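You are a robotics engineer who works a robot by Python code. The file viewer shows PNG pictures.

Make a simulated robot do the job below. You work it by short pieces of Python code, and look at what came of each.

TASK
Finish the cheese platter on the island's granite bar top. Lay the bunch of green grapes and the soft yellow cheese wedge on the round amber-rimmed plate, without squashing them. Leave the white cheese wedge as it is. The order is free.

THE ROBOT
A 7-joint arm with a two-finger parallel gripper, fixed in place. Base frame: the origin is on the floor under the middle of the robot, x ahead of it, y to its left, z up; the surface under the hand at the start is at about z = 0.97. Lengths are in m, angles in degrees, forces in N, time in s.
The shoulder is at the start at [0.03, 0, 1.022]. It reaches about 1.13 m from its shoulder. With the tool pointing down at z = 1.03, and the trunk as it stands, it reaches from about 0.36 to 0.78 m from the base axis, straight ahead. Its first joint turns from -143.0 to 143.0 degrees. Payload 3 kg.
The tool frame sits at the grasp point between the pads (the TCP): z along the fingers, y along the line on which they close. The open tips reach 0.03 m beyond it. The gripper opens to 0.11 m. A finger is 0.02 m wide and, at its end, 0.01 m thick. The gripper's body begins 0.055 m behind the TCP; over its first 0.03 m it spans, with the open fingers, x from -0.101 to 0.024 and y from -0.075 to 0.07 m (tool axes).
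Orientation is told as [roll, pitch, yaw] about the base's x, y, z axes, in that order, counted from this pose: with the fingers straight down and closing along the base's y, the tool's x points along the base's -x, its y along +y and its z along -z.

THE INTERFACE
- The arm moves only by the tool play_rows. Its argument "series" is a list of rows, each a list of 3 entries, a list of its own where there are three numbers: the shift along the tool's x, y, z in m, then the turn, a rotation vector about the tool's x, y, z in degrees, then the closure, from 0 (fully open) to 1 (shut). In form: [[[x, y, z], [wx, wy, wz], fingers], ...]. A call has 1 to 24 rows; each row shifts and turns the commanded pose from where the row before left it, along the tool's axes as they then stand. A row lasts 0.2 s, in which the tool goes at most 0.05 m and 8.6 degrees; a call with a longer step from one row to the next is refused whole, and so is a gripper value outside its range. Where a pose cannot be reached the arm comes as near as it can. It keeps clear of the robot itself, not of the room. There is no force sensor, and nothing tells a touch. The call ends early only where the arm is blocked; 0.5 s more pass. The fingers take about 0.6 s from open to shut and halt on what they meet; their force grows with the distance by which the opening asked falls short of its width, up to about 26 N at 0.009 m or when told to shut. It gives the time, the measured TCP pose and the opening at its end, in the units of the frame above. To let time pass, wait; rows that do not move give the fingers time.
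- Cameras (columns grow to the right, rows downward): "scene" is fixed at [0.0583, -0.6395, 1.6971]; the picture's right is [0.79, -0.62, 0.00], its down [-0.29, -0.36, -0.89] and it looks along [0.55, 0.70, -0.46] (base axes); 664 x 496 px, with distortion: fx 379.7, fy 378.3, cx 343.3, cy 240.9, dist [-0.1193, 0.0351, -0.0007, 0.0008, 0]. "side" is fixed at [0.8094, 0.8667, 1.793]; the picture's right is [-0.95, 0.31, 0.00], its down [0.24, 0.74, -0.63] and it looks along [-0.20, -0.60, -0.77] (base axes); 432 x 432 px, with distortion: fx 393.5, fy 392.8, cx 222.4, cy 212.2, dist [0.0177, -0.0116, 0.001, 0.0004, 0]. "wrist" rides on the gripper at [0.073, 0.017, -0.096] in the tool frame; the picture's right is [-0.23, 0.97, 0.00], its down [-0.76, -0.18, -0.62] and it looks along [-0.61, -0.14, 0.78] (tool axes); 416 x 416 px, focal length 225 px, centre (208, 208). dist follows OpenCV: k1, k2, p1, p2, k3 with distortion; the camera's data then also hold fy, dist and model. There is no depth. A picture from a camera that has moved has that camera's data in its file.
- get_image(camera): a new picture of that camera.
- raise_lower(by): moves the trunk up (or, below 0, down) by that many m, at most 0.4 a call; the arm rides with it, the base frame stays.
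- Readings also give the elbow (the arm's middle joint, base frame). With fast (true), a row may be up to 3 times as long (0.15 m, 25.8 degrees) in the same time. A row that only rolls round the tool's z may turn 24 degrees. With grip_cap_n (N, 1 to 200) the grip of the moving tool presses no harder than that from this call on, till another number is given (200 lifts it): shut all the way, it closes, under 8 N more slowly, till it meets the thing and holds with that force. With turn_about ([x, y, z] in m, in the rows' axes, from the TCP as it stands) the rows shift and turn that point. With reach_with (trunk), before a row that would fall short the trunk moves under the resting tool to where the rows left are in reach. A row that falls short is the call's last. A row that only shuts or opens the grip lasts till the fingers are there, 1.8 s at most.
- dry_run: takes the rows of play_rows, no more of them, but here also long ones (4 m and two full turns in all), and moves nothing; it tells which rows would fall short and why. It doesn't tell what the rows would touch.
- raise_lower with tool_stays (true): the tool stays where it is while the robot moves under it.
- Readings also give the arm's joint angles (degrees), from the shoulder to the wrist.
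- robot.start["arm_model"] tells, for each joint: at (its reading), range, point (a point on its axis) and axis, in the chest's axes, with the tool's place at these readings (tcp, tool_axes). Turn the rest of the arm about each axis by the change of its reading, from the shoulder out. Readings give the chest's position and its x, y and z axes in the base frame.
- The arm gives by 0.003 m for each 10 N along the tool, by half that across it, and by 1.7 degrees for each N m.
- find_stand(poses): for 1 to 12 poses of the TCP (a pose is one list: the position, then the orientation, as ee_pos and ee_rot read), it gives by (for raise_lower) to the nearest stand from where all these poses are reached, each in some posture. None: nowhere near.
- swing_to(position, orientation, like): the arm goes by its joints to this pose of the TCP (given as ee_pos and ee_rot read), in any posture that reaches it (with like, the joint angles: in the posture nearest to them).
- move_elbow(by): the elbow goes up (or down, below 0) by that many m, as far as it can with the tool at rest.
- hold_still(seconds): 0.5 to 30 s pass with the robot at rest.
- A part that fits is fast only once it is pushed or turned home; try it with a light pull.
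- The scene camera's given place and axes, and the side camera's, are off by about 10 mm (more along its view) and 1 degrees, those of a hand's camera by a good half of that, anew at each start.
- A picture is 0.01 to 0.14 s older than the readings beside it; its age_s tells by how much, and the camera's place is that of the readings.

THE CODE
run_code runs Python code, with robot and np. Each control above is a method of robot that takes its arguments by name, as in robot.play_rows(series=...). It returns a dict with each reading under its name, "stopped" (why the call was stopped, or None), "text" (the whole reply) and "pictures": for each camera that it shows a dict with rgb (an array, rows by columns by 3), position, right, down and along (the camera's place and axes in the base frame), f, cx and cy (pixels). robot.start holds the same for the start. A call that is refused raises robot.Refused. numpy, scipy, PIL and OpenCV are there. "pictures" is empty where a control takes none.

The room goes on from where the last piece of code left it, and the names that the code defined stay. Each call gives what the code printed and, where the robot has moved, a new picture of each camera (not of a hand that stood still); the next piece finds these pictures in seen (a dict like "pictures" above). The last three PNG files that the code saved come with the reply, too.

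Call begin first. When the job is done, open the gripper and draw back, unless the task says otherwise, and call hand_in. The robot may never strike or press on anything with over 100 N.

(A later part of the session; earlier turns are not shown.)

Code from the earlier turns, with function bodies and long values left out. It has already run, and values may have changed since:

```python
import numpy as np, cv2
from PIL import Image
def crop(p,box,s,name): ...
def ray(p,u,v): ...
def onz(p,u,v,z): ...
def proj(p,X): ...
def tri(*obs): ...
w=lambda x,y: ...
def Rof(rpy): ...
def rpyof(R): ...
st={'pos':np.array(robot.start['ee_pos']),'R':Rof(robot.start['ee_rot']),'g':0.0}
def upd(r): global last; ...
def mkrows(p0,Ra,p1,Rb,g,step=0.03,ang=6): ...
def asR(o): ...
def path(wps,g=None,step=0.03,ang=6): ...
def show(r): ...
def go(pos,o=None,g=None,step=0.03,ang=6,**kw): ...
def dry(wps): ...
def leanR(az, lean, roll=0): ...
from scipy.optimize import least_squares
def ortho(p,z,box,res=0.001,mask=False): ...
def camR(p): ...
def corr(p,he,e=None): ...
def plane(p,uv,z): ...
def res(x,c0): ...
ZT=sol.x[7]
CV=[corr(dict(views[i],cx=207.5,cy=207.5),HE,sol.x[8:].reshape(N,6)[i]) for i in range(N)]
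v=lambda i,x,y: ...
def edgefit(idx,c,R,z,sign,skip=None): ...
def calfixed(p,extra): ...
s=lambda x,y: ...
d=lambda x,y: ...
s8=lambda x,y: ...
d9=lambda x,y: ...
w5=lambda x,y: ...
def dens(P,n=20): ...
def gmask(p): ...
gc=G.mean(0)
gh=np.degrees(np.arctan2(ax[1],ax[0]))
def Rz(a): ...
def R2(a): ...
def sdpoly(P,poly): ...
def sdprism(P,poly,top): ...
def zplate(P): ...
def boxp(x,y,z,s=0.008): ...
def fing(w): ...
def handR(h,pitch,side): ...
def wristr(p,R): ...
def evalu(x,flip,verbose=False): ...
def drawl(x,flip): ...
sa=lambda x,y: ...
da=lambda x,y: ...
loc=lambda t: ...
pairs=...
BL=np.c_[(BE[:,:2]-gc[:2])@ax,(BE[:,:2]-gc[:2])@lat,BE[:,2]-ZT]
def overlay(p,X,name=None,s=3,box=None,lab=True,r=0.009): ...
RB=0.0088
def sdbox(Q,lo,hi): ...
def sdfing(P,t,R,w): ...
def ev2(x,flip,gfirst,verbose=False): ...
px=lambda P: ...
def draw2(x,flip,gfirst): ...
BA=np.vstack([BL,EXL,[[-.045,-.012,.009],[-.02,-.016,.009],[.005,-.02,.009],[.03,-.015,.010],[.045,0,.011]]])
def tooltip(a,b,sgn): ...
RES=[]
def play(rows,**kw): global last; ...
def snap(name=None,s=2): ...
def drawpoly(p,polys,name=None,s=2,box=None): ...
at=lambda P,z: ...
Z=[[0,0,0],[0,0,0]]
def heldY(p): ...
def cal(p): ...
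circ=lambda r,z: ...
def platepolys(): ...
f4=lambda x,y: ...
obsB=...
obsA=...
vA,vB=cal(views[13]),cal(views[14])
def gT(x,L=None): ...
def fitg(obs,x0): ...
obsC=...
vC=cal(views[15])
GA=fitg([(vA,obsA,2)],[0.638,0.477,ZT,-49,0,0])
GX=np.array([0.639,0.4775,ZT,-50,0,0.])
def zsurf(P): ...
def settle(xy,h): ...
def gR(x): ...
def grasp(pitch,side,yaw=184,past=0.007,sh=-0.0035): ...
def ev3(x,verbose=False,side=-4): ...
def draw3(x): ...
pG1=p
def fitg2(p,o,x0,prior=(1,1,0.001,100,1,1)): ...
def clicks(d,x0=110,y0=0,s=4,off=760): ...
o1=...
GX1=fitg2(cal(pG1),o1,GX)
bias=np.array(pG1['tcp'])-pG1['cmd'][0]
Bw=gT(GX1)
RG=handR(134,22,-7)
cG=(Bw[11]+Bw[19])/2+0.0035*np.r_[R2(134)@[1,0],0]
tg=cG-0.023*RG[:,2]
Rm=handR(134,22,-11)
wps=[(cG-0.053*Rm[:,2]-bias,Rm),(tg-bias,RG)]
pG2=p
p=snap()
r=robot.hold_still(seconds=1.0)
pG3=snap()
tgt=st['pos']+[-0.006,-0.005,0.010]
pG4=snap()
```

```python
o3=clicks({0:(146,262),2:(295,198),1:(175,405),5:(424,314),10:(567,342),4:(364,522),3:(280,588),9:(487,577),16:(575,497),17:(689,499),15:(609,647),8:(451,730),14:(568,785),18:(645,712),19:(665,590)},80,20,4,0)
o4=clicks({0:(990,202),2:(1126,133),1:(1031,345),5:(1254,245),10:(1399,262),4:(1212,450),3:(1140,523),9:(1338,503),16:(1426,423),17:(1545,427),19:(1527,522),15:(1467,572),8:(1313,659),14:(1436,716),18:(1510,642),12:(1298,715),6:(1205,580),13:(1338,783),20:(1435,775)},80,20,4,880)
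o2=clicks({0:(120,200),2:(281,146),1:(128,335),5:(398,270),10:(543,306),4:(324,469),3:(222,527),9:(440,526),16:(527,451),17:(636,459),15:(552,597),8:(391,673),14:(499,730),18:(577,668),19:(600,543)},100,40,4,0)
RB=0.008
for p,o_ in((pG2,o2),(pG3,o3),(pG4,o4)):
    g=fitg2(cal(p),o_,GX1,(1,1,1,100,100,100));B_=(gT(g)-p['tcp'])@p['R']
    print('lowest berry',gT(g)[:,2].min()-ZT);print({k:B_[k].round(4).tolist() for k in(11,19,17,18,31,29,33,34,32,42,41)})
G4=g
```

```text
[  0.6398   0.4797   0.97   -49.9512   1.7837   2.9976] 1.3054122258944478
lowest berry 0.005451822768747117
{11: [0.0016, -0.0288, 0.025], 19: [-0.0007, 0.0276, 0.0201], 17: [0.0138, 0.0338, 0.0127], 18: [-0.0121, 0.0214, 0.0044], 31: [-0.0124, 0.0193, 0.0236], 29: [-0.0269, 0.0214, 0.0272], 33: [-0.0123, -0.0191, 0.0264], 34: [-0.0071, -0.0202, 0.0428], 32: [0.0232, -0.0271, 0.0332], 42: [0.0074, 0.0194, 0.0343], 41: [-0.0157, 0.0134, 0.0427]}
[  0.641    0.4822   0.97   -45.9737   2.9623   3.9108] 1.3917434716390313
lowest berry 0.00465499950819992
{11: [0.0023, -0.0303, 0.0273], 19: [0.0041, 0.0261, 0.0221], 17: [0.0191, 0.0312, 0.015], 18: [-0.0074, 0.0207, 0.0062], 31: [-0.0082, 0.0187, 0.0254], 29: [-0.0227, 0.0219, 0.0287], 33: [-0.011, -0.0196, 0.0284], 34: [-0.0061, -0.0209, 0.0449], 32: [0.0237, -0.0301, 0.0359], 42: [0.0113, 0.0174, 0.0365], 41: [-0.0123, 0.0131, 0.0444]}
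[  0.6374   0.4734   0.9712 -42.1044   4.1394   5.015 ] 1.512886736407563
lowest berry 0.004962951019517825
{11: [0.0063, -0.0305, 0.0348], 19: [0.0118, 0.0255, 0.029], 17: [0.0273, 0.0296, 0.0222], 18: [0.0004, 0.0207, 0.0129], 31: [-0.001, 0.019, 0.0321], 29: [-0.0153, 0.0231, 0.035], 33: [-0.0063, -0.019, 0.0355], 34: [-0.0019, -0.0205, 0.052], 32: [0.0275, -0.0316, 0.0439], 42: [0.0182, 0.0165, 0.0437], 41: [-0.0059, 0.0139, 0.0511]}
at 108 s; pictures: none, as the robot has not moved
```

```python
play([Z+[0.15]],grip_cap_n=4)
Rv=handR(141,8,-7)
tgt=np.array([0.633,0.465,1.04]);dry([(tgt,Rv)])
go(tgt,Rv,step=0.004,ang=2)
p=snap();pG5=p
drawpoly(p,[],'a.png',4,(80,20,320,280));
```

```text
t 108.4 pos [0.635, 0.463, 1.0272] rot [-7.6, -21.8, 136.8] w 0.0937 q [-39.5, 26.6, 7.2, 1.1, 20.5, 31.9, -108.1] trunk [-0.4, 0.09] stopped None
  reading-cmd [-0.0016 -0.0002 -0.0005  0.0193 -0.0559 -0.0398]
every row is in reach
t 110.3 pos [0.6322, 0.4655, 1.0393] rot [-7.3, -7.7, 141.9] w 0.0937 q [-39.0, 24.6, 3.2, 3.2, 7.8, 29.7, -108.8] trunk [-0.4, 0.09] stopped None
  reading-cmd [-0.0008  0.0005 -0.0007  0.0329 -0.3306 -0.1128]
at 110 s; pictures: scene, wrist, side, a.png
```

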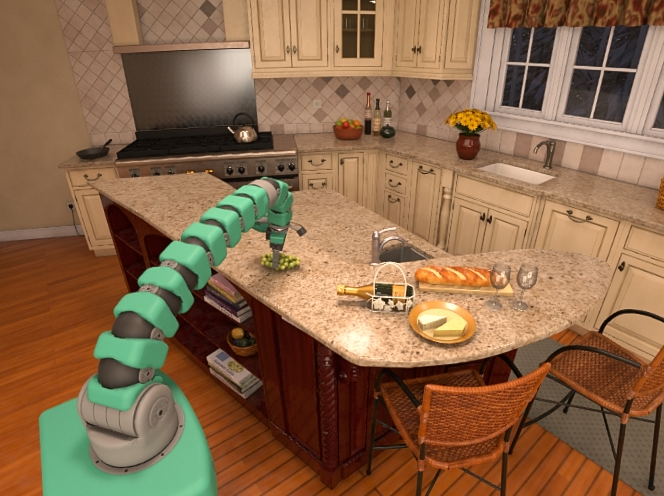

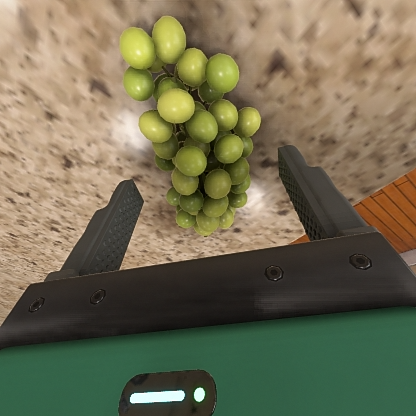

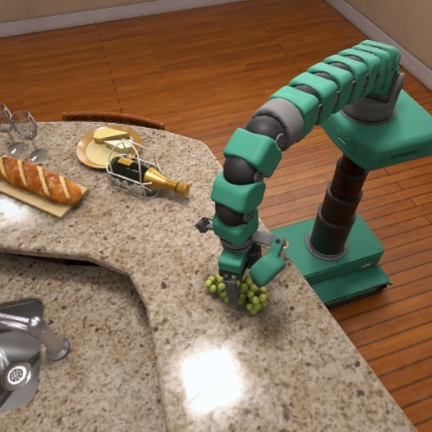

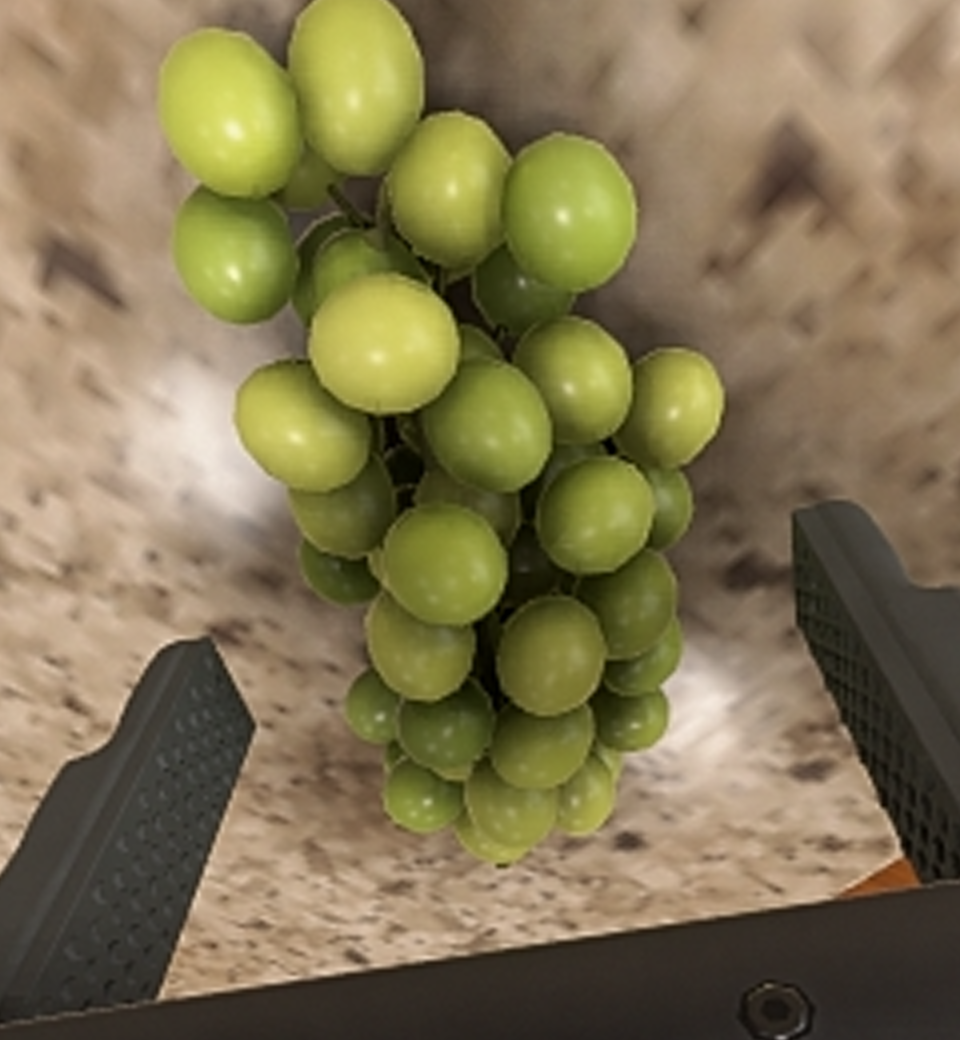

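```python
o5=clicks({0:(231,112),2:(356,78),1:(236,254),5:(450,190),10:(570,212),4:(384,343),3:(303,426),9:(486,426),16:(572,380),17:(670,408),19:(650,505),15:(595,515),8:(445,564),14:(551,655),18:(625,605),12:(420,643),6:(342,503),11:(345,562),13:(446,722),20:(541,738),24:(382,706),28:(629,716),29:(640,655),23:(423,795),21:(511,800),26:(575,795)},80,20,4,0)
# fingertips as the calibrated camera sees them
q=cal(pG5);camT=dict(q,position=(q['position']-q['tcp'])@q['R'],right=q['right']@q['R'],down=q['down']@q['R'],along=q['along']@q['R'])
c2=lambda a,b:(a/2-.25,b/2-.25);c4=lambda a,b,x0,y0:(x0+a/4-.375,y0+b/4-.375)
FT=[(.1102,-1,1,c2(243,364)),(.1102,-1,-1,c2(267,407)),(.1102,1,1,c2(585,290)),(.1102,1,-1,c2(585,343)),
 (.0937,-1,1,c4(208,637,80,20)),(.0937,-1,-1,c4(256,724,80,20)),(.0937,1,1,c4(793,513,80,20)),(.0937,1,-1,c4(797,622,80,20)),
 (.077,-1,1,c4(175,389,100,80)),(.077,-1,-1,c4(219,476,100,80)),(.077,1,1,c4(656,284,100,80)),(.0617,-1,1,c4(1180-880,622,80,20)),(.0617,-1,-1,c4(1219-880,709,80,20)),(.0617,1,1,c4(1568-880,534,80,20))]
f=lambda x:np.concatenate([proj(camT,[x[0]+sx*x[3],x[1]+sy*(w_/2+x[4]),x[2]])[0]-uv for w_,sy,sx,uv in FT])
s_=least_squares(f,[0,0,.03,.01,0],x_scale=.001);print('ox,oy,ztip,halfw,gap',s_.x,np.abs(s_.fun).mean());FTX=s_.x
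# berries
oo2={k:tuple(proj(CV[2],[0.7-b*.0003,0.52-a*.0003,0.99])[0]) for k,(a,b,c,e) in enumerate(pairs)}
oo7={k:tuple(proj(CV[7],[0.7-e*.0003,0.52-(c-734)*.0003,0.99])[0]) for k,(a,b,c,e) in enumerate(pairs)}
h2=lambda o_:{k:c2(*v_) for k,v_ in o_.items()}
OB=[(CV[2],oo2,0),(CV[7],oo7,0),(CV[3],h2({20:(131,150),21:(182,161),14:(83,149),13:(148,197),25:(259,159),17:(28,81),28:(182,78),29:(144,76),23:(246,202),11:(175,225)}),0),(vA,h2(obsA),1),(vB,h2(obsB),2),(vC,h2(obsC),3),(cal(pG1),o1,4),(cal(pG2),o2,5),(cal(pG3),o3,6),(cal(pG4),o4,7),(cal(pG5),o5,8)]
P0=np.array([[gc[0],gc[1],ZT,gh,0,0],GA,GX,GX,GX1,GX1,G4,G4,G4])
def prs(p,X):
    c=(X-p['position'])@camR(p);k=(0.008/c[:,2])**2
    return c[:,:2]/c[:,2:]/(1-k)[:,None]*p['f']+207.5
def fb(x):
    L=x[:96].reshape(32,3);PP=np.vstack([P0[:1],x[96:].reshape(8,6)])
    return np.concatenate([(prs(p,gT(PP[j],L)[list(o_)])-np.array(list(o_.values()))).ravel() for p,o_,j in OB]+[((L-BL)/0.004).ravel()])
s_=least_squares(fb,np.r_[BL.ravel(),P0[1:].ravel()],loss='soft_l1',f_scale=0.7,x_scale=np.r_[[.001]*96,[.001,.001,.001,1,1,1]*8])
L=s_.x[:96].reshape(32,3);PP=s_.x[96:].reshape(8,6);print(np.abs(s_.fun).mean());print(PP)
for k in(11,19,17,18,31,29,7,6,15,16):print(k,L[k],L[k]-BL[k])
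BA[:32]=L;G5=PP[-1]
Image.fromarray(overlay(cal(pG5),gT(G5)[:32],None,s=4,box=(80,20,320,280),r=.008)).save('a.png')
```

```text
ox,oy,ztip,halfw,gap [-0.0001 -0.0003  0.0278  0.0095  0.0012] 0.2759919442797124
0.2865270680626359
[[  0.6312   0.4637   0.9719 -50.1906   1.0962   1.1788]
 [  0.6405   0.4797   0.9702 -50.253    0.845    1.3128]
 [  0.6362   0.4766   0.9719 -51.1452  -0.6112   0.9053]
 [  0.6381   0.4778   0.9693 -49.6901  -0.9704   1.7999]
 [  0.6392   0.4785   0.9696 -50.2394  -0.0698   1.7957]
 [  0.6404   0.4812   0.9697 -46.23     1.1752   3.0016]
 [  0.6368   0.4715   0.9696 -42.4018   1.0726   2.8396]
 [  0.6374   0.4717   0.969  -42.295   -0.2108   1.6459]]
11 [-0.0016  0.0267  0.0242] [-0.0004  0.      0.0005]
19 [ 0.0031 -0.0298  0.0239] [ 0.0005 -0.     -0.0004]
17 [ 0.02   -0.0344  0.0234] [ 0.0008  0.0004 -0.0027]
18 [-0.0031 -0.0256  0.0419] [ 0.0004  0.0001 -0.0014]
31 [-0.0102 -0.0225  0.0255] [-0.      0.      0.0001]
29 [-0.0251 -0.0261  0.0275] [-0.0002 -0.0001  0.001 ]
7 [0.0252 0.0267 0.0245] [ 0.     -0.      0.0001]
6 [0.0172 0.0174 0.0374] [-0.0013 -0.0017  0.0023]
15 [ 0.0137 -0.0222  0.0416] [ 0.0005 -0.     -0.0006]
16 [ 0.0287 -0.02    0.0288] [ 0.0002  0.0003 -0.0011]
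at 110 s; pictures: a.png
```

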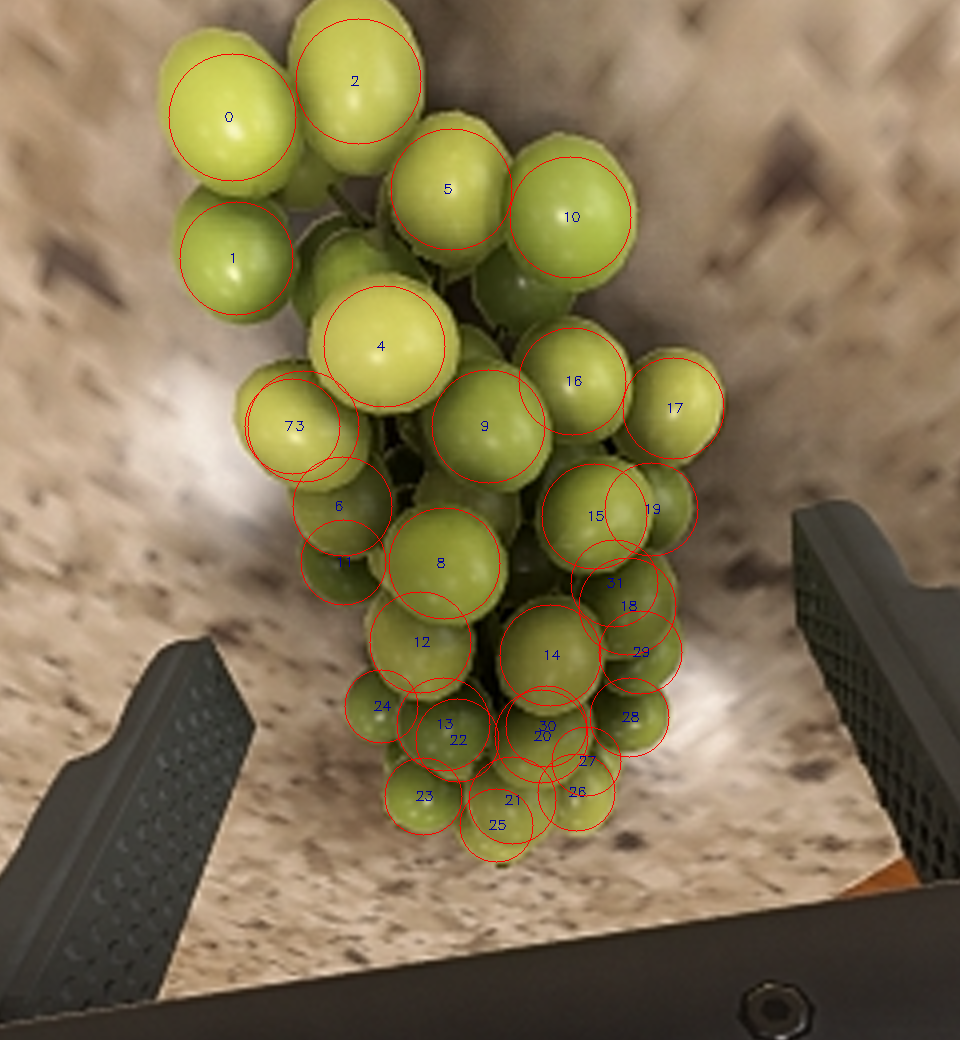

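```python
def fing(w):
    f=np.vstack([boxp((-.0095,.0095),(w/2,w/2+.01),(.012,.028),.005),boxp((-.011,.011),(w/2,w/2+.016),(-.055,.010),.007)]);return np.vstack([f,f*[1,-1,1]])
def sdfing(P,t,R,w):
    Q=(P-t)@R;Q[:,1]=np.abs(Q[:,1])
    return np.minimum(sdbox(Q,[-.0095,w/2,-.055],[.0095,w/2+.01,.028]),sdbox(Q,[-.011,w/2,-.055],[.011,w/2+.016,.008]))
Bw=gT(G5);bias=pG5['tcp']-pG5['cmd'][0]
hh=G5[3]+184
RG=handR(hh,4,-5);cG=(Bw[11]+Bw[19])/2+0.002*np.r_[R2(hh)@[1,0],0];tg=cG-0.0148*RG[:,2]
print(tg,wristr(tg,RG),'lowest',(fing(.0937)@RG.T+tg)[:,2].min(),sdfing(Bw,tg,RG,.0937).min()-RB);print(((Bw-tg)@RG)[[11,19,17,18,31,32,7]])
dry([(tg-bias,RG)])
go(tg-bias,RG,step=0.004,ang=1)
p=snap();pG6=p
Image.fromarray(overlay(cal(p),Bw[:32],None,s=4,box=(80,40,320,280),r=.008)).save('a.png')
crop(robot.get_image(camera='side')['pictures']['side'],(190,245,290,335),8,'b.png')
```

```text
[0.6359 0.4692 1.0078] 0.7504334671941104 lowest 0.9743197962447139 0.007337938407355768
[[ 0.0018 -0.0283  0.0171]
 [ 0.0022  0.0283  0.0123]
 [ 0.0187  0.0341  0.0116]
 [-0.0044  0.0221 -0.005 ]
 [-0.0106  0.0199  0.012 ]
 [ 0.0205 -0.0266  0.0314]
 [ 0.0285 -0.0264  0.0155]]
every row is in reach
t 112.4 pos [0.635, 0.4686, 1.0081] rot [-4.8, -3.9, 142.0] w 0.0937 q [-38.6, 26.1, 1.9, 2.1, 4.4, 29.9, -106.7] trunk [-0.4, 0.09] stopped None
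  reading-cmd [-0.0017 -0.0001 -0.0004 -0.219   0.0634 -0.0396]
at 112 s; pictures: scene, wrist, side, a.png, b.png
```

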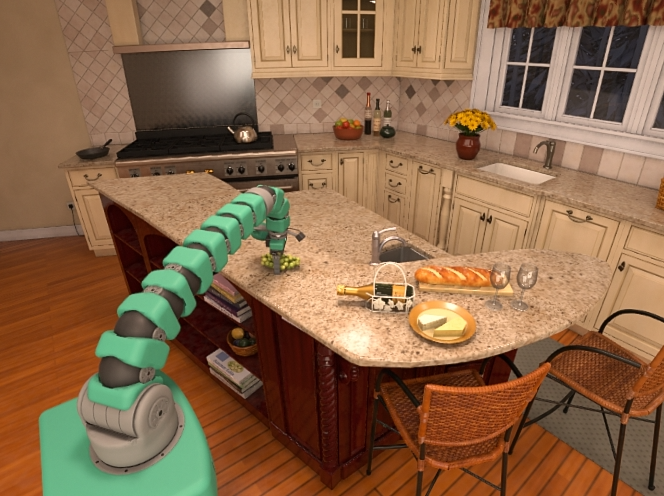

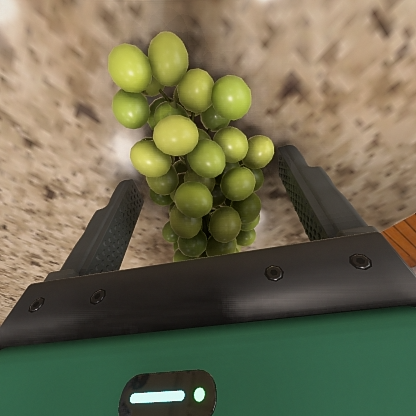

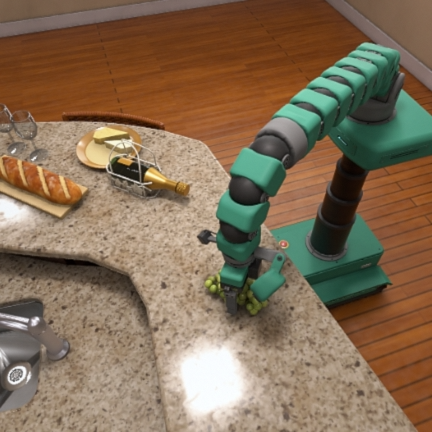

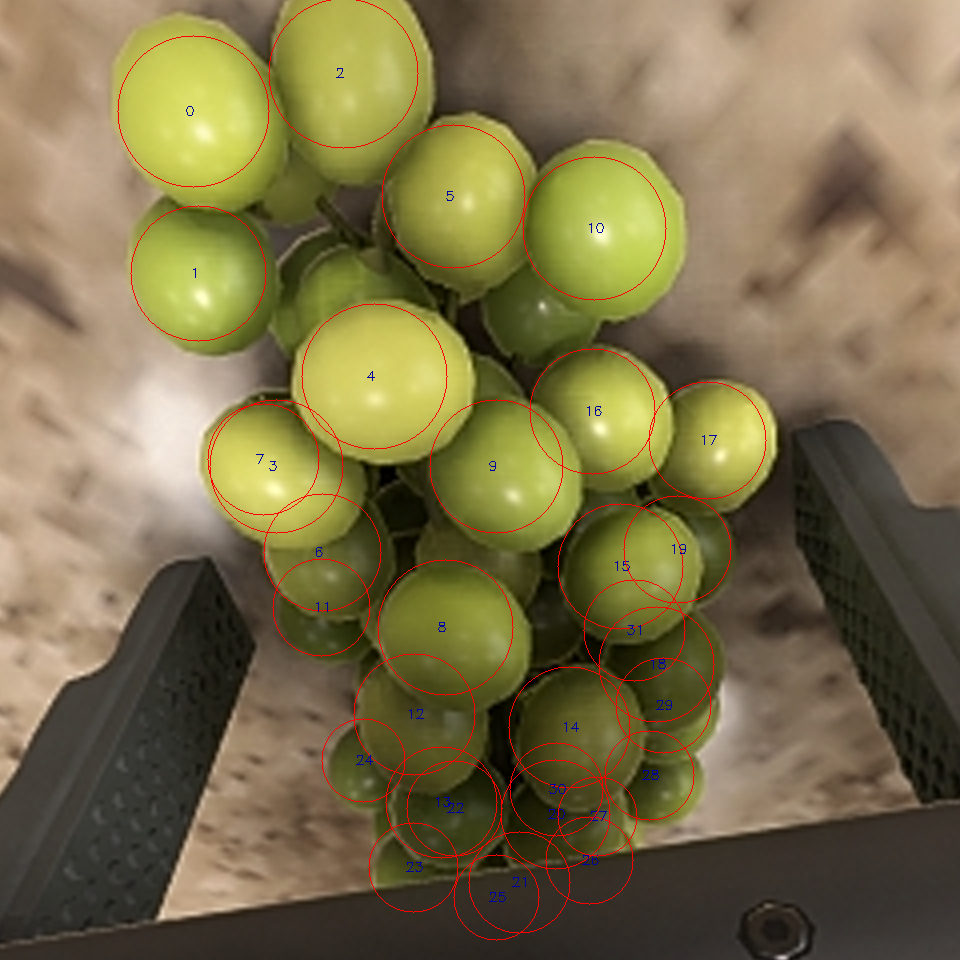

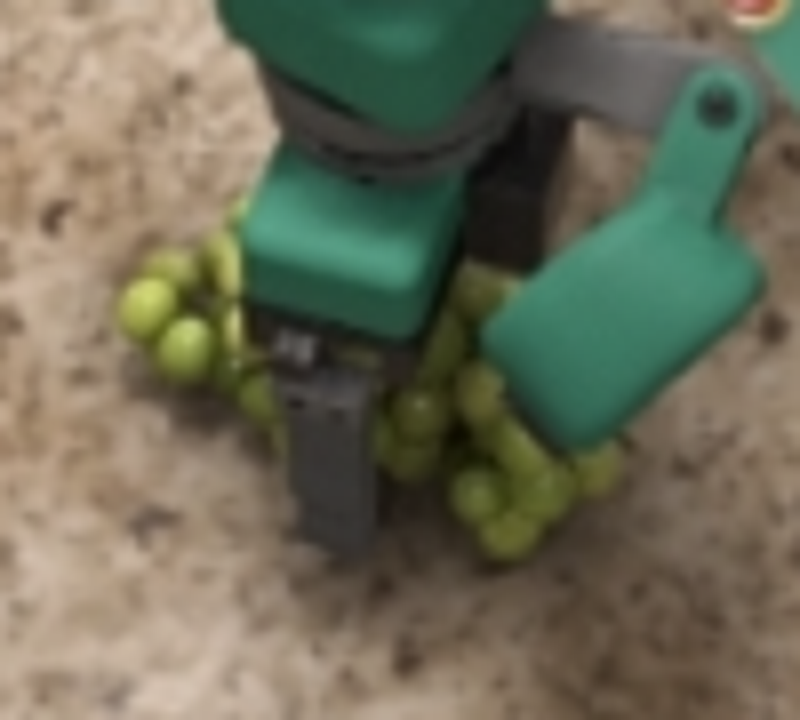

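```python
go(st['pos']+st['R']@[0,0.0005,0],step=0.004,grip_cap_n=4)
play([Z+[1.0]],grip_cap_n=4)
for i in range(3):
    r=robot.hold_still(seconds=0.6);last=r;print(r['grip_width'])
p=snap();pG7=p
Image.fromarray(np.hstack([drawpoly(q,[],None,4,(90,20,300,270)) for q in (pG6,pG7)])).save('a.png')
```

```text
t 112.6 pos [0.635, 0.4686, 1.0079] rot [-4.8, -3.9, 142.0] w 0.0937 q [-38.6, 26.1, 1.9, 2.1, 4.3, 29.9, -106.7] trunk [-0.4, 0.09] stopped None
  reading-cmd [-0.0014  0.0003 -0.0005 -0.219   0.0634 -0.0396]
t 115.0 pos [0.6354, 0.469, 1.0082] rot [-5.0, -3.6, 141.8] w 0.0692 q [-38.6, 26.1, 1.7, 2.1, 4.1, 29.9, -106.5] trunk [-0.4, 0.09] stopped None
  reading-cmd [-0.001   0.0007 -0.0002 -0.2468 -0.2954 -0.2533]
0.069
0.069
0.069
at 117 s; pictures: scene, wrist, side, a.png
```

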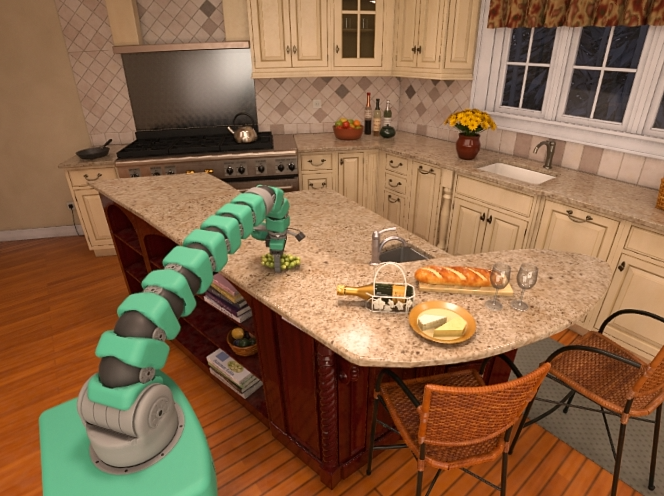

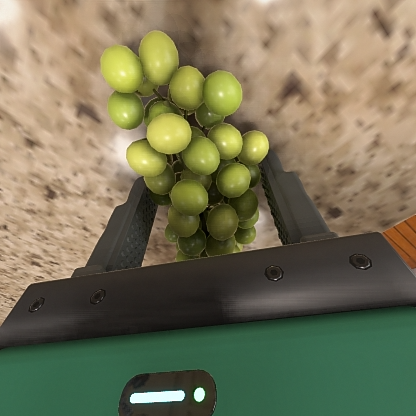

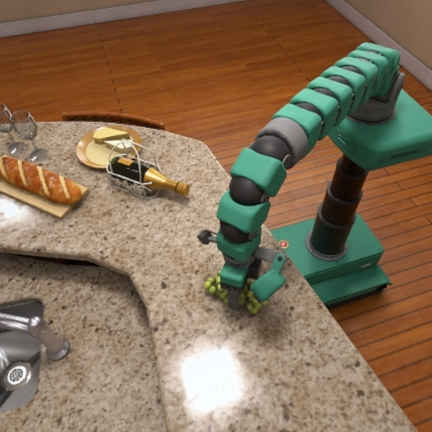

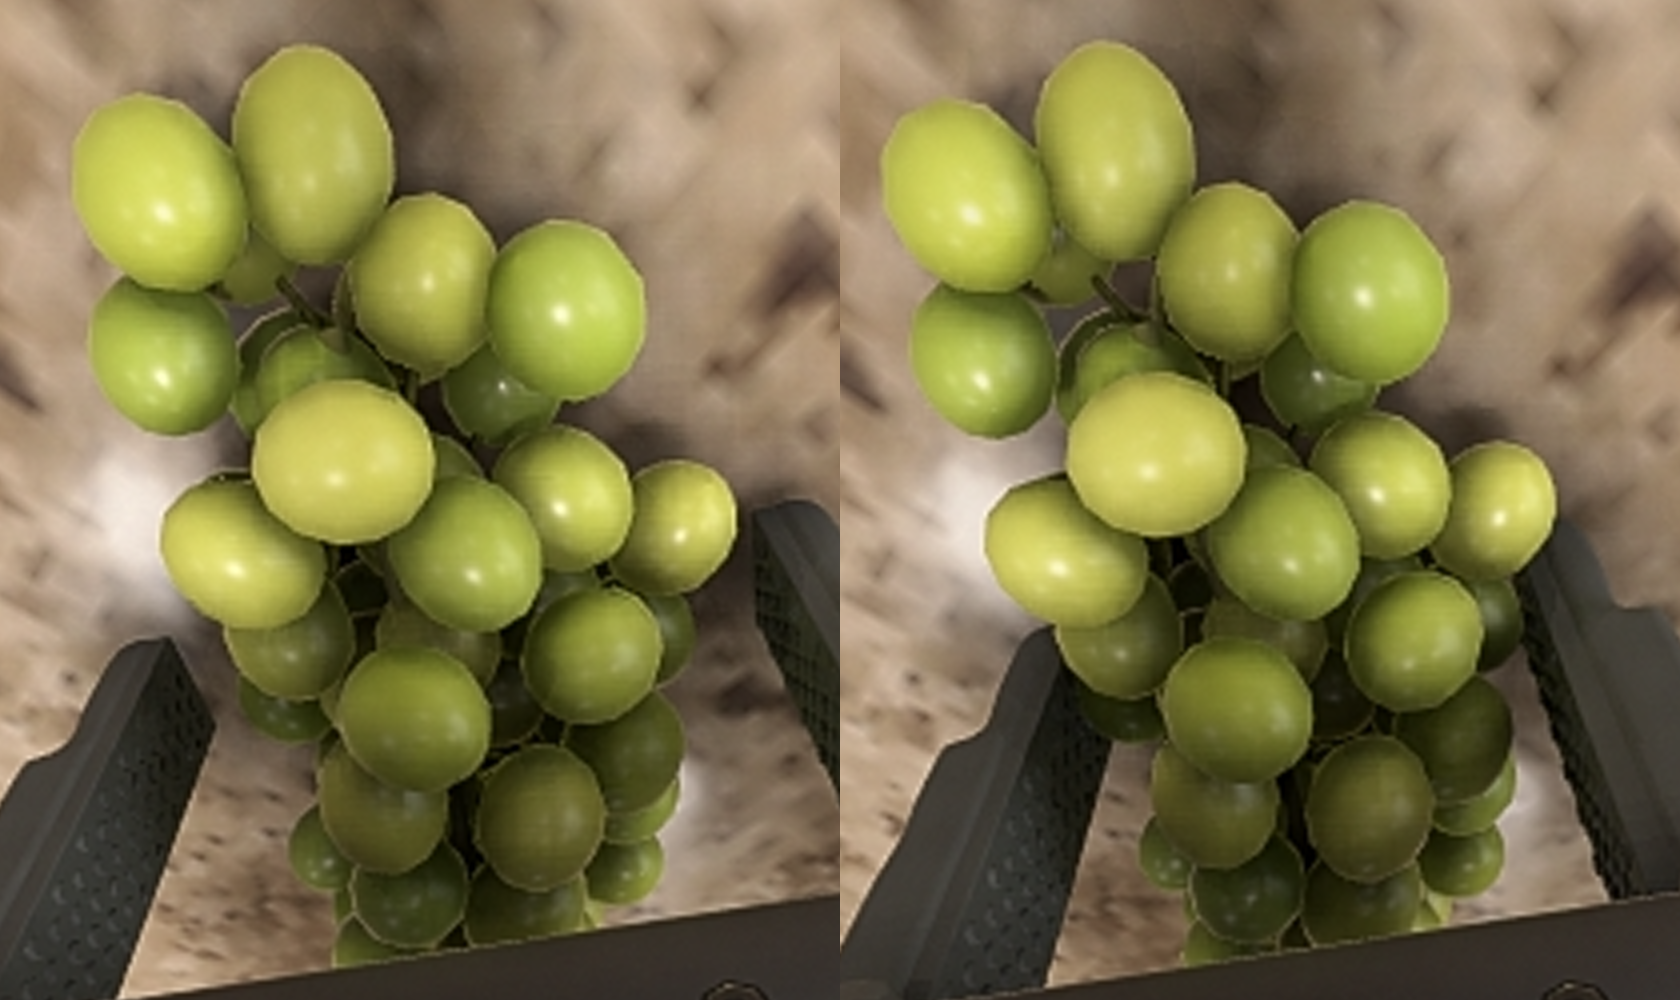

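```python
pick2=(st['pos'].copy(),st['R'].copy())
go(st['pos']+[0,0,0.009],step=0.002,grip_cap_n=4)
pG8=snap()
r=robot.hold_still(seconds=1.5);last=r;print(r['grip_width'])
pG9=snap()
Image.fromarray(np.hstack([drawpoly(q,[],None,3,(90,10,300,270)) for q in (pG7,pG8,pG9)])).save('a.png')
crop(robot.get_image(camera='scene')['pictures']['scene'],(245,225,325,285),12,'b.png')
```

```text
t 118.2 pos [0.6343, 0.4691, 1.0163] rot [-4.8, -3.8, 141.9] w 0.0658 q [-38.4, 25.9, 1.6, 2.0, 4.2, 30.2, -106.4] trunk [-0.4, 0.09] stopped None
  reading-cmd [-0.0021  0.0008 -0.0011 -0.2805 -0.0152 -0.1397]
0.0648
at 120 s; pictures: scene, wrist, side, a.png, b.png
```

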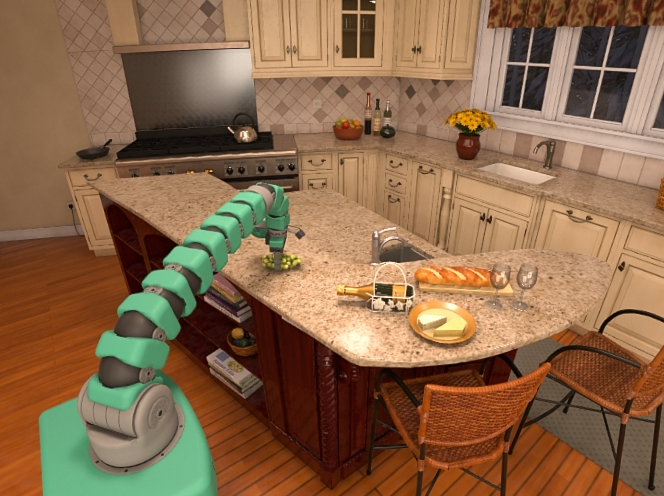

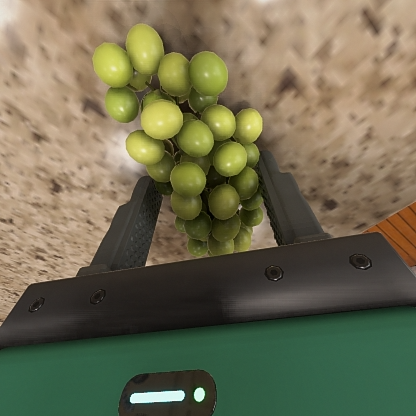

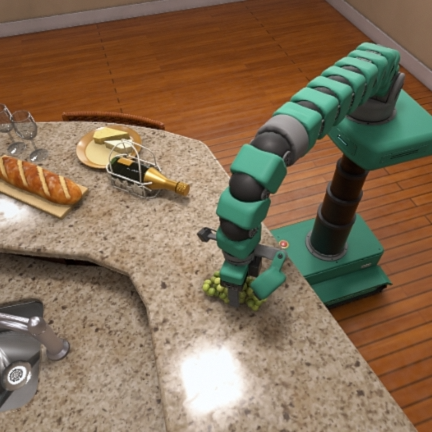

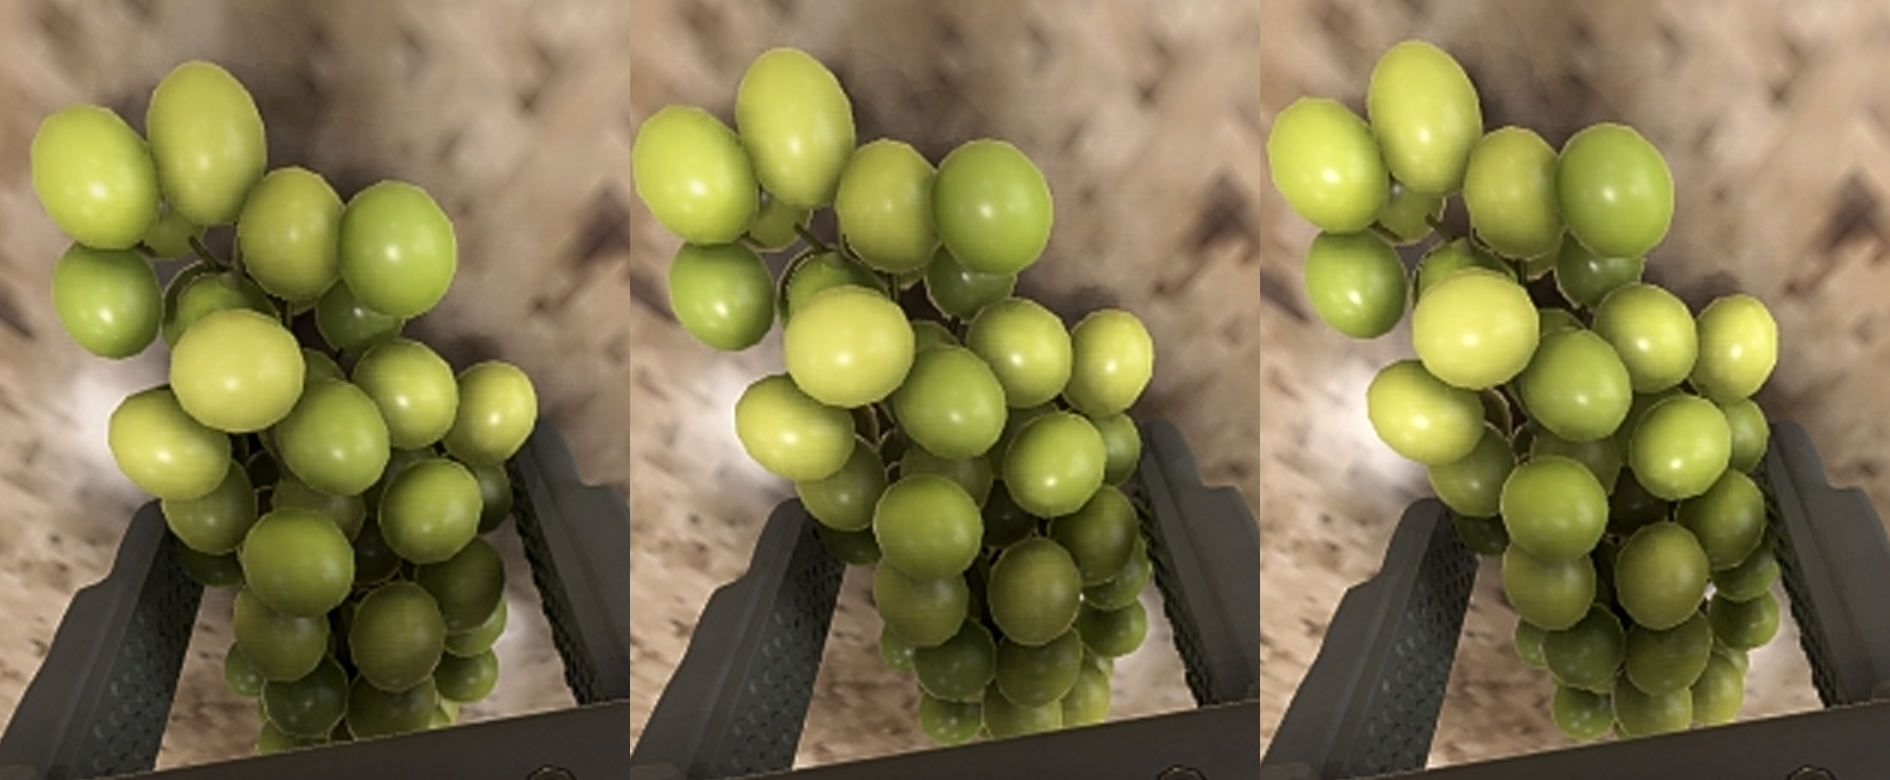

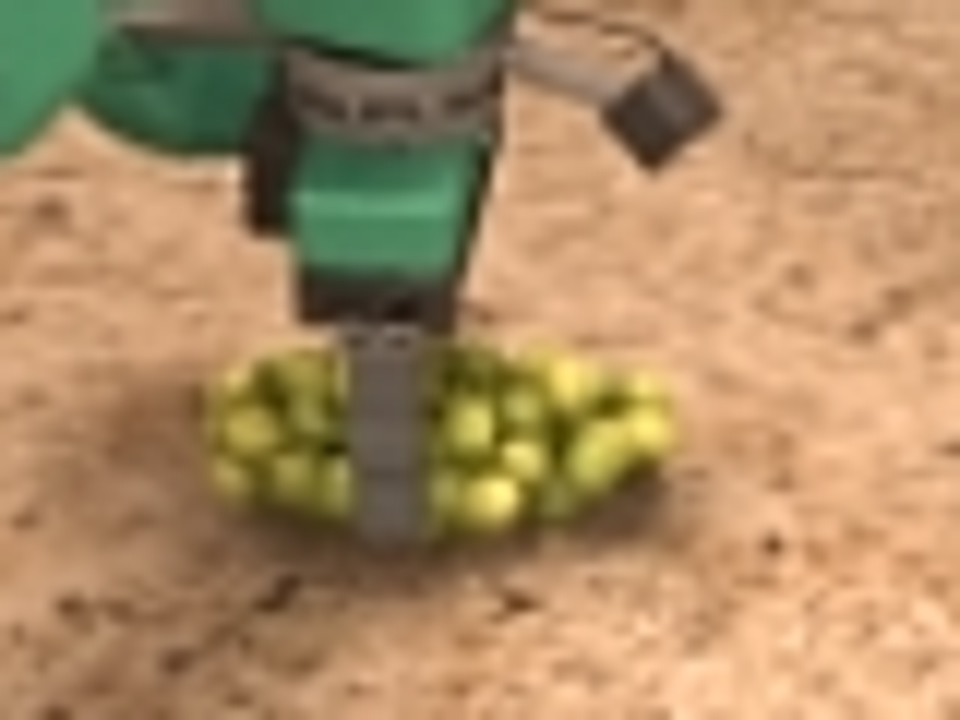

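```python
o7=clicks({0:(95,177),2:(206,143),1:(107,298),5:(292,233),10:(398,249),4:(237,370),3:(168,444),9:(332,437),16:(405,393),17:(494,412),15:(431,509),8:(299,562),14:(396,636),18:(458,582),12:(281,628),6:(207,505),13:(305,694),19:(476,492)},90,10,3,0)
o9=clicks({0:(1329,164),2:(1425,116),1:(1356,283),5:(1516,192),10:(1615,190),4:(1475,328),3:(1425,412),9:(1575,384),16:(1644,336),17:(1736,346),15:(1680,447),8:(1554,508),14:(1661,575),18:(1721,520),12:(1548,580),6:(1470,470),13:(1582,647),19:(1732,432),20:(1666,650),28:(1745,620)},90,10,3,1260)
for p,o_ in((pG7,o7),(pG9,o9)):
    g=fitg2(cal(p),o_,G5,(1,1,1,100,100,100));B_=(gT(g)-p['tcp'])@p['R']
    print('bottom berries',(gT(g)[[32,34,36,39,40,41,42,43,44],2]-G5[2]).round(4));print({k:B_[k].round(4).tolist() for k in(11,19,17,18,31,29,33,34,32,42,41)})
G9=g
crop(robot.get_image(camera='side')['pictures']['side'],(190,245,290,335),8,'b.png')
```

```text
[  0.6387   0.4718   0.9693 -40.2451   0.3834   1.2063] 0.43191932809218453
bottom berries [0.0092 0.0097 0.0105 0.0115 0.0102 0.0096 0.0091 0.0096 0.0104]
{11: [0.0015, -0.0295, 0.0169], 19: [0.0042, 0.027, 0.0126], 17: [0.021, 0.0322, 0.012], 18: [-0.0026, 0.0212, -0.0047], 31: [-0.0089, 0.0192, 0.0122], 29: [-0.0239, 0.0221, 0.0106], 33: [-0.0114, -0.0191, 0.0148], 34: [-0.0111, -0.0203, 0.032], 32: [0.0203, -0.0287, 0.0313], 42: [0.0071, 0.0184, 0.0281], 41: [-0.0177, 0.0137, 0.0295]}
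[  0.641    0.4699   0.9692 -32.6584   0.3458   1.9464] 0.5756325452019316
bottom berries [0.0088 0.0098 0.0109 0.0107 0.0106 0.0097 0.0089 0.009  0.0096]
{11: [0.0024, -0.0271, 0.0248], 19: [0.0125, 0.0286, 0.0203], 17: [0.0298, 0.0315, 0.0201], 18: [0.0054, 0.0236, 0.0029], 31: [-0.0015, 0.0225, 0.0197], 29: [-0.016, 0.0273, 0.0178], 33: [-0.009, -0.0151, 0.0224], 34: [-0.0091, -0.0162, 0.0396], 32: [0.0209, -0.0286, 0.0396], 42: [0.0139, 0.0198, 0.036], 41: [-0.0113, 0.0183, 0.0369]}
at 120 s; pictures: b.png
```

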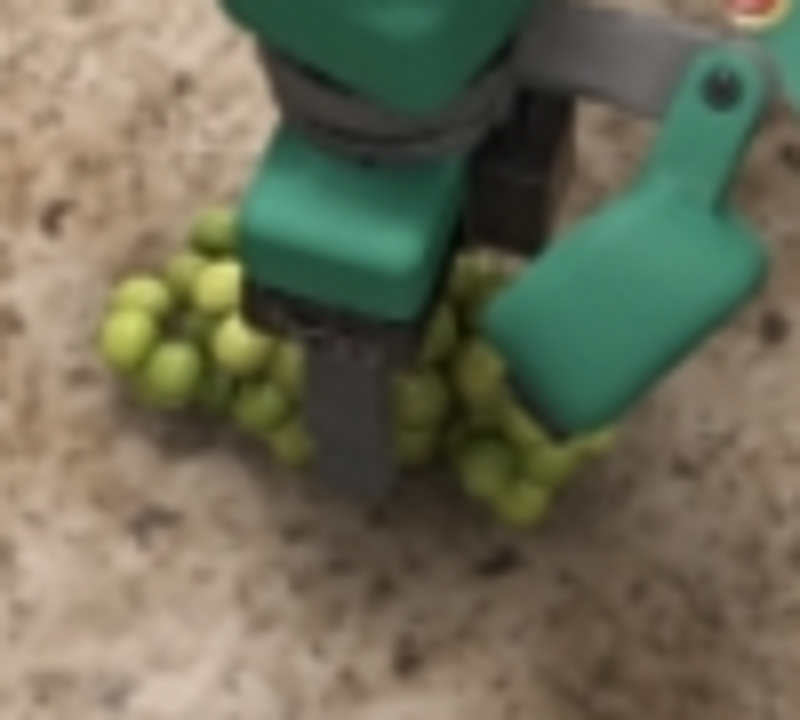

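```python
play([Z+[0.15]],grip_cap_n=4)
Bw=gT(G9);bias=np.mean(RES[-5:],0)[:3]
hh=G9[3]+182
RG=handR(hh,3,-4);cG=(Bw[11]+Bw[19])/2+0.002*np.r_[R2(hh)@[1,0],0];tg=cG-0.0148*RG[:,2]
print(tg,bias,wristr(tg,RG),'lowest',(fing(.0937)@RG.T+tg)[:,2].min(),sdfing(Bw,tg,RG,.0937).min()-RB);print(((Bw-tg)@RG)[[11,19,17,18,31,32,7]])
dry([(tg-bias+[0,0,.008],RG),(tg-bias,RG)])
play(path([(tg-bias+[0,0,.008],RG),(tg-bias,RG)],step=0.004,ang=2))
p=snap();pG10=p
Image.fromarray(overlay(cal(p),Bw[:32],None,s=4,box=(80,20,320,280),r=.008)).save('a.png')
```

```text
t 120.5 pos [0.6355, 0.4689, 1.0168] rot [-4.7, -3.9, 141.9] w 0.0938 q [-38.4, 26.0, 1.6, 1.8, 4.3, 30.4, -106.4] trunk [-0.4, 0.09] stopped None
  reading-cmd [-0.0009  0.0006 -0.0006 -0.2975  0.1251 -0.1327]
[0.6398 0.4673 1.0079] [-0.0014  0.0005 -0.0006] 0.7576520803383582 lowest 0.9755765739236938 0.008803676491860826
[[ 0.0007 -0.0283  0.0164]
 [ 0.0033  0.0283  0.013 ]
 [ 0.02    0.0335  0.0129]
 [-0.0031  0.0228 -0.0045]
 [-0.0098  0.0204  0.0122]
 [ 0.0192 -0.0277  0.0312]
 [ 0.0275 -0.0274  0.0155]]
every row is in reach
t 122.4 pos [0.6406, 0.4677, 1.0069] rot [-3.8, -2.9, 149.5] w 0.0938 q [-36.2, 27.5, 0.3, -0.2, 4.2, 32.1, -113.2] trunk [-0.4, 0.09] stopped None
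  reading-cmd [-0.0006  0.0008 -0.0016 -0.2239  0.0242 -0.0405]
at 122 s; pictures: scene, wrist, side, a.png
```

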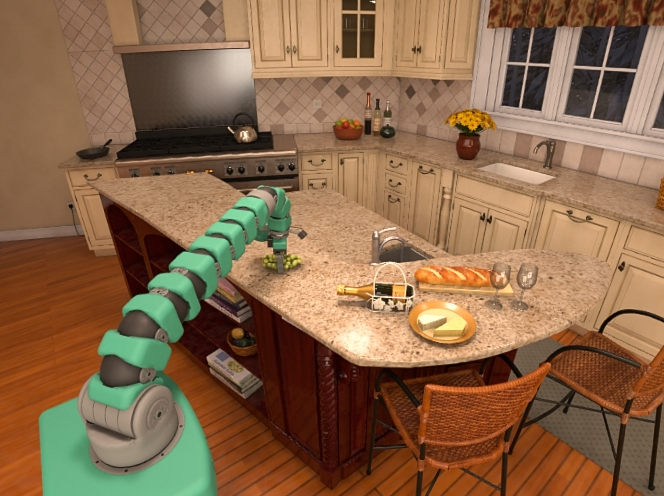

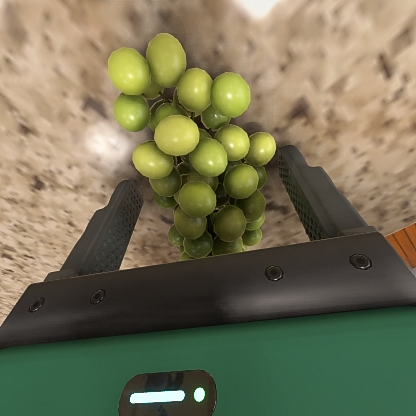

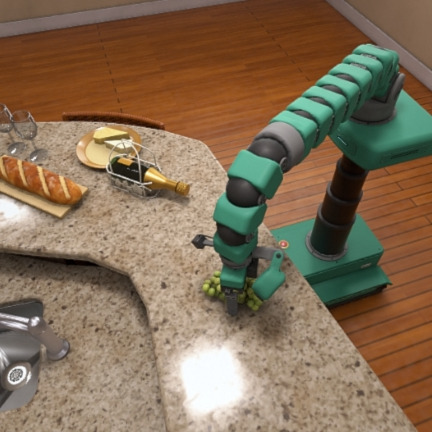

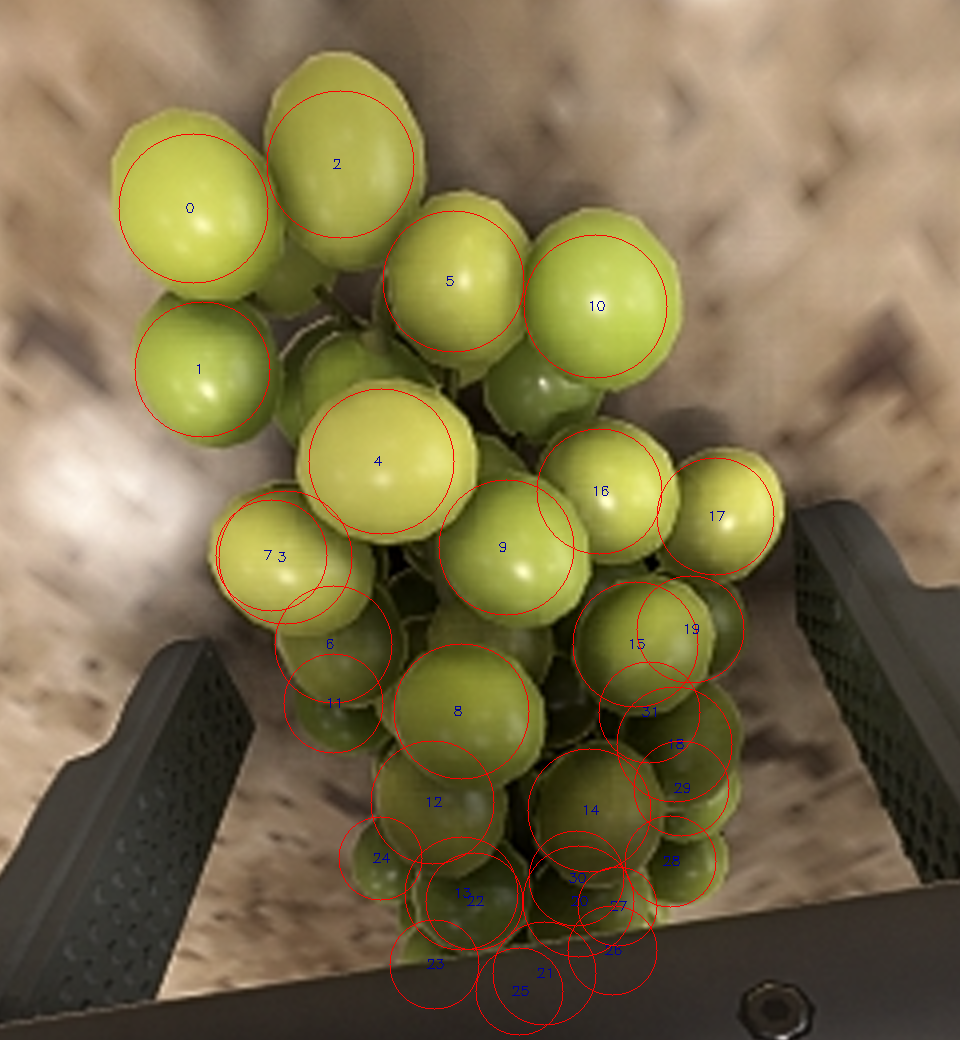

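```python
def track(pa,oa,pb,H=10,S_=14):
    f=lambda p:cv2.GaussianBlur(np.asarray(p['rgb']).astype(np.float32),(0,0),0.8)
    a,b=f(pa),f(pb);out={}
    for k,(x,y) in oa.items():
        T=cv2.getRectSubPix(a,(2*H+1,2*H+1),(float(x),float(y)));Wn=cv2.getRectSubPix(b,(2*(H+S_)+1,)*2,(float(x),float(y)))
        t=cv2.matchTemplate(Wn,T,cv2.TM_CCOEFF_NORMED);_,mx,_,(i,j)=cv2.minMaxLoc(t)
        if mx>0.75 and 0<i<2*S_ and 0<j<2*S_:
            di=0.5*(t[j,i-1]-t[j,i+1])/(t[j,i-1]-2*mx+t[j,i+1]);dj=0.5*(t[j-1,i]-t[j+1,i])/(t[j-1,i]-2*mx+t[j+1,i])
            out[k]=(x+i+di-S_,y+j+dj-S_)
    return out
def inhand(p,o_,g0):
    g=fitg2(cal(p),o_,g0,(1,1,1,100,100,100));B_=(gT(g)-p['tcp'])@p['R']
    print('  n',len(o_),{k:(B_[k]*1000).round(1).tolist() for k in(11,19,18,0,25)});return g
o10=clicks({0:(198,204),2:(345,160),1:(206,365),5:(459,280),10:(603,299),4:(387,461),3:(292,562),9:(513,552),16:(608,491),17:(722,514),15:(644,647),8:(468,716),14:(597,814),18:(680,745),12:(441,805),6:(340,648)},80,20,4,0)
G10=inhand(pG10,o10,G9)
go(st['pos']+st['R']@[0,0.0015,0],step=0.004,grip_cap_n=4)
play([Z+[1.0]],grip_cap_n=4)
pa=snap();oa=track(pG10,o10,pa);inhand(pa,oa,G10)
play([Z+[1.0]]*4,grip_cap_n=6.5)
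pb=snap();ob=track(pa,oa,pb);inhand(pb,ob,G10)
pick3=(st['pos'].copy(),st['R'].copy())
go(st['pos']+[0,0,0.006],step=0.002,grip_cap_n=6.5)
pc=snap();oc=track(pb,ob,pc);G11=inhand(pc,oc,G10)
Image.fromarray(np.hstack([drawpoly(q,[],None,3,(90,10,300,270)) for q in (pa,pb,pc)])).save('a.png')
```

```text
[  0.6407   0.4688   0.9695 -32.5756   0.2499   1.2626] 0.34136444265161714
  n 16 {11: [0.0, -26.7, 14.9], 19: [2.7, 29.9, 11.6], 18: [-3.8, 24.4, -5.9], 0: [68.5, -15.7, 7.3], 25: [-57.9, -9.7, -1.5]}
t 122.8 pos [0.638, 0.4657, 1.007] rot [-3.8, -2.9, 149.5] w 0.0938 q [-36.2, 27.2, 0.3, 0.3, 4.2, 31.7, -113.3] trunk [-0.4, 0.09] stopped None
  reading-cmd [-0.0025  0.0001 -0.0014 -0.2239  0.0242 -0.0405]
t 125.5 pos [0.6382, 0.4656, 1.0074] rot [-3.8, -2.9, 149.5] w 0.0678 q [-36.1, 27.1, 0.2, 0.4, 4.2, 31.6, -113.2] trunk [-0.4, 0.09] stopped None
  reading-cmd [-0.0023  0.     -0.001  -0.2239  0.0242 -0.0405]
[  0.6415   0.4682   0.9682 -31.5092  -0.4366   0.3751] 0.7663958617898858
  n 16 {11: [1.3, -29.8, 17.2], 19: [5.0, 26.7, 13.1], 18: [-1.9, 21.1, -4.2], 0: [69.9, -20.2, 8.6], 25: [-56.6, -11.8, 1.4]}
t 126.4 pos [0.6382, 0.4661, 1.0075] rot [-3.8, -2.9, 149.5] w 0.0667 q [-36.1, 27.2, 0.2, 0.2, 4.2, 31.8, -113.1] trunk [-0.4, 0.09] stopped None
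  reading-cmd [-0.0023  0.0005 -0.0009 -0.2239  0.0242 -0.0405]
[  0.642    0.4687   0.9678 -30.8349  -0.049    0.2   ] 0.9577437297589548
  n 16 {11: [1.4, -29.8, 17.5], 19: [5.8, 26.7, 13.8], 18: [-1.2, 21.3, -3.5], 0: [70.1, -21.0, 8.8], 25: [-56.3, -11.0, 1.9]}
t 127.5 pos [0.6394, 0.4669, 1.0118] rot [-3.6, -3.1, 149.4] w 0.0655 q [-36.0, 27.4, 0.1, -0.3, 4.2, 32.4, -113.1] trunk [-0.4, 0.09] stopped None
  reading-cmd [-0.0011  0.0013 -0.0026 -0.2943  0.2981 -0.1295]
[  0.6443   0.4692   0.971  -29.6717   0.9771  -0.6125] 1.0897514594438906
  n 16 {11: [1.6, -29.6, 18.0], 19: [7.3, 26.7, 15.3], 18: [-0.1, 21.9, -2.0], 0: [70.3, -22.3, 8.3], 25: [-55.9, -9.2, 3.8]}
at 128 s; pictures: scene, wrist, side, a.png
```

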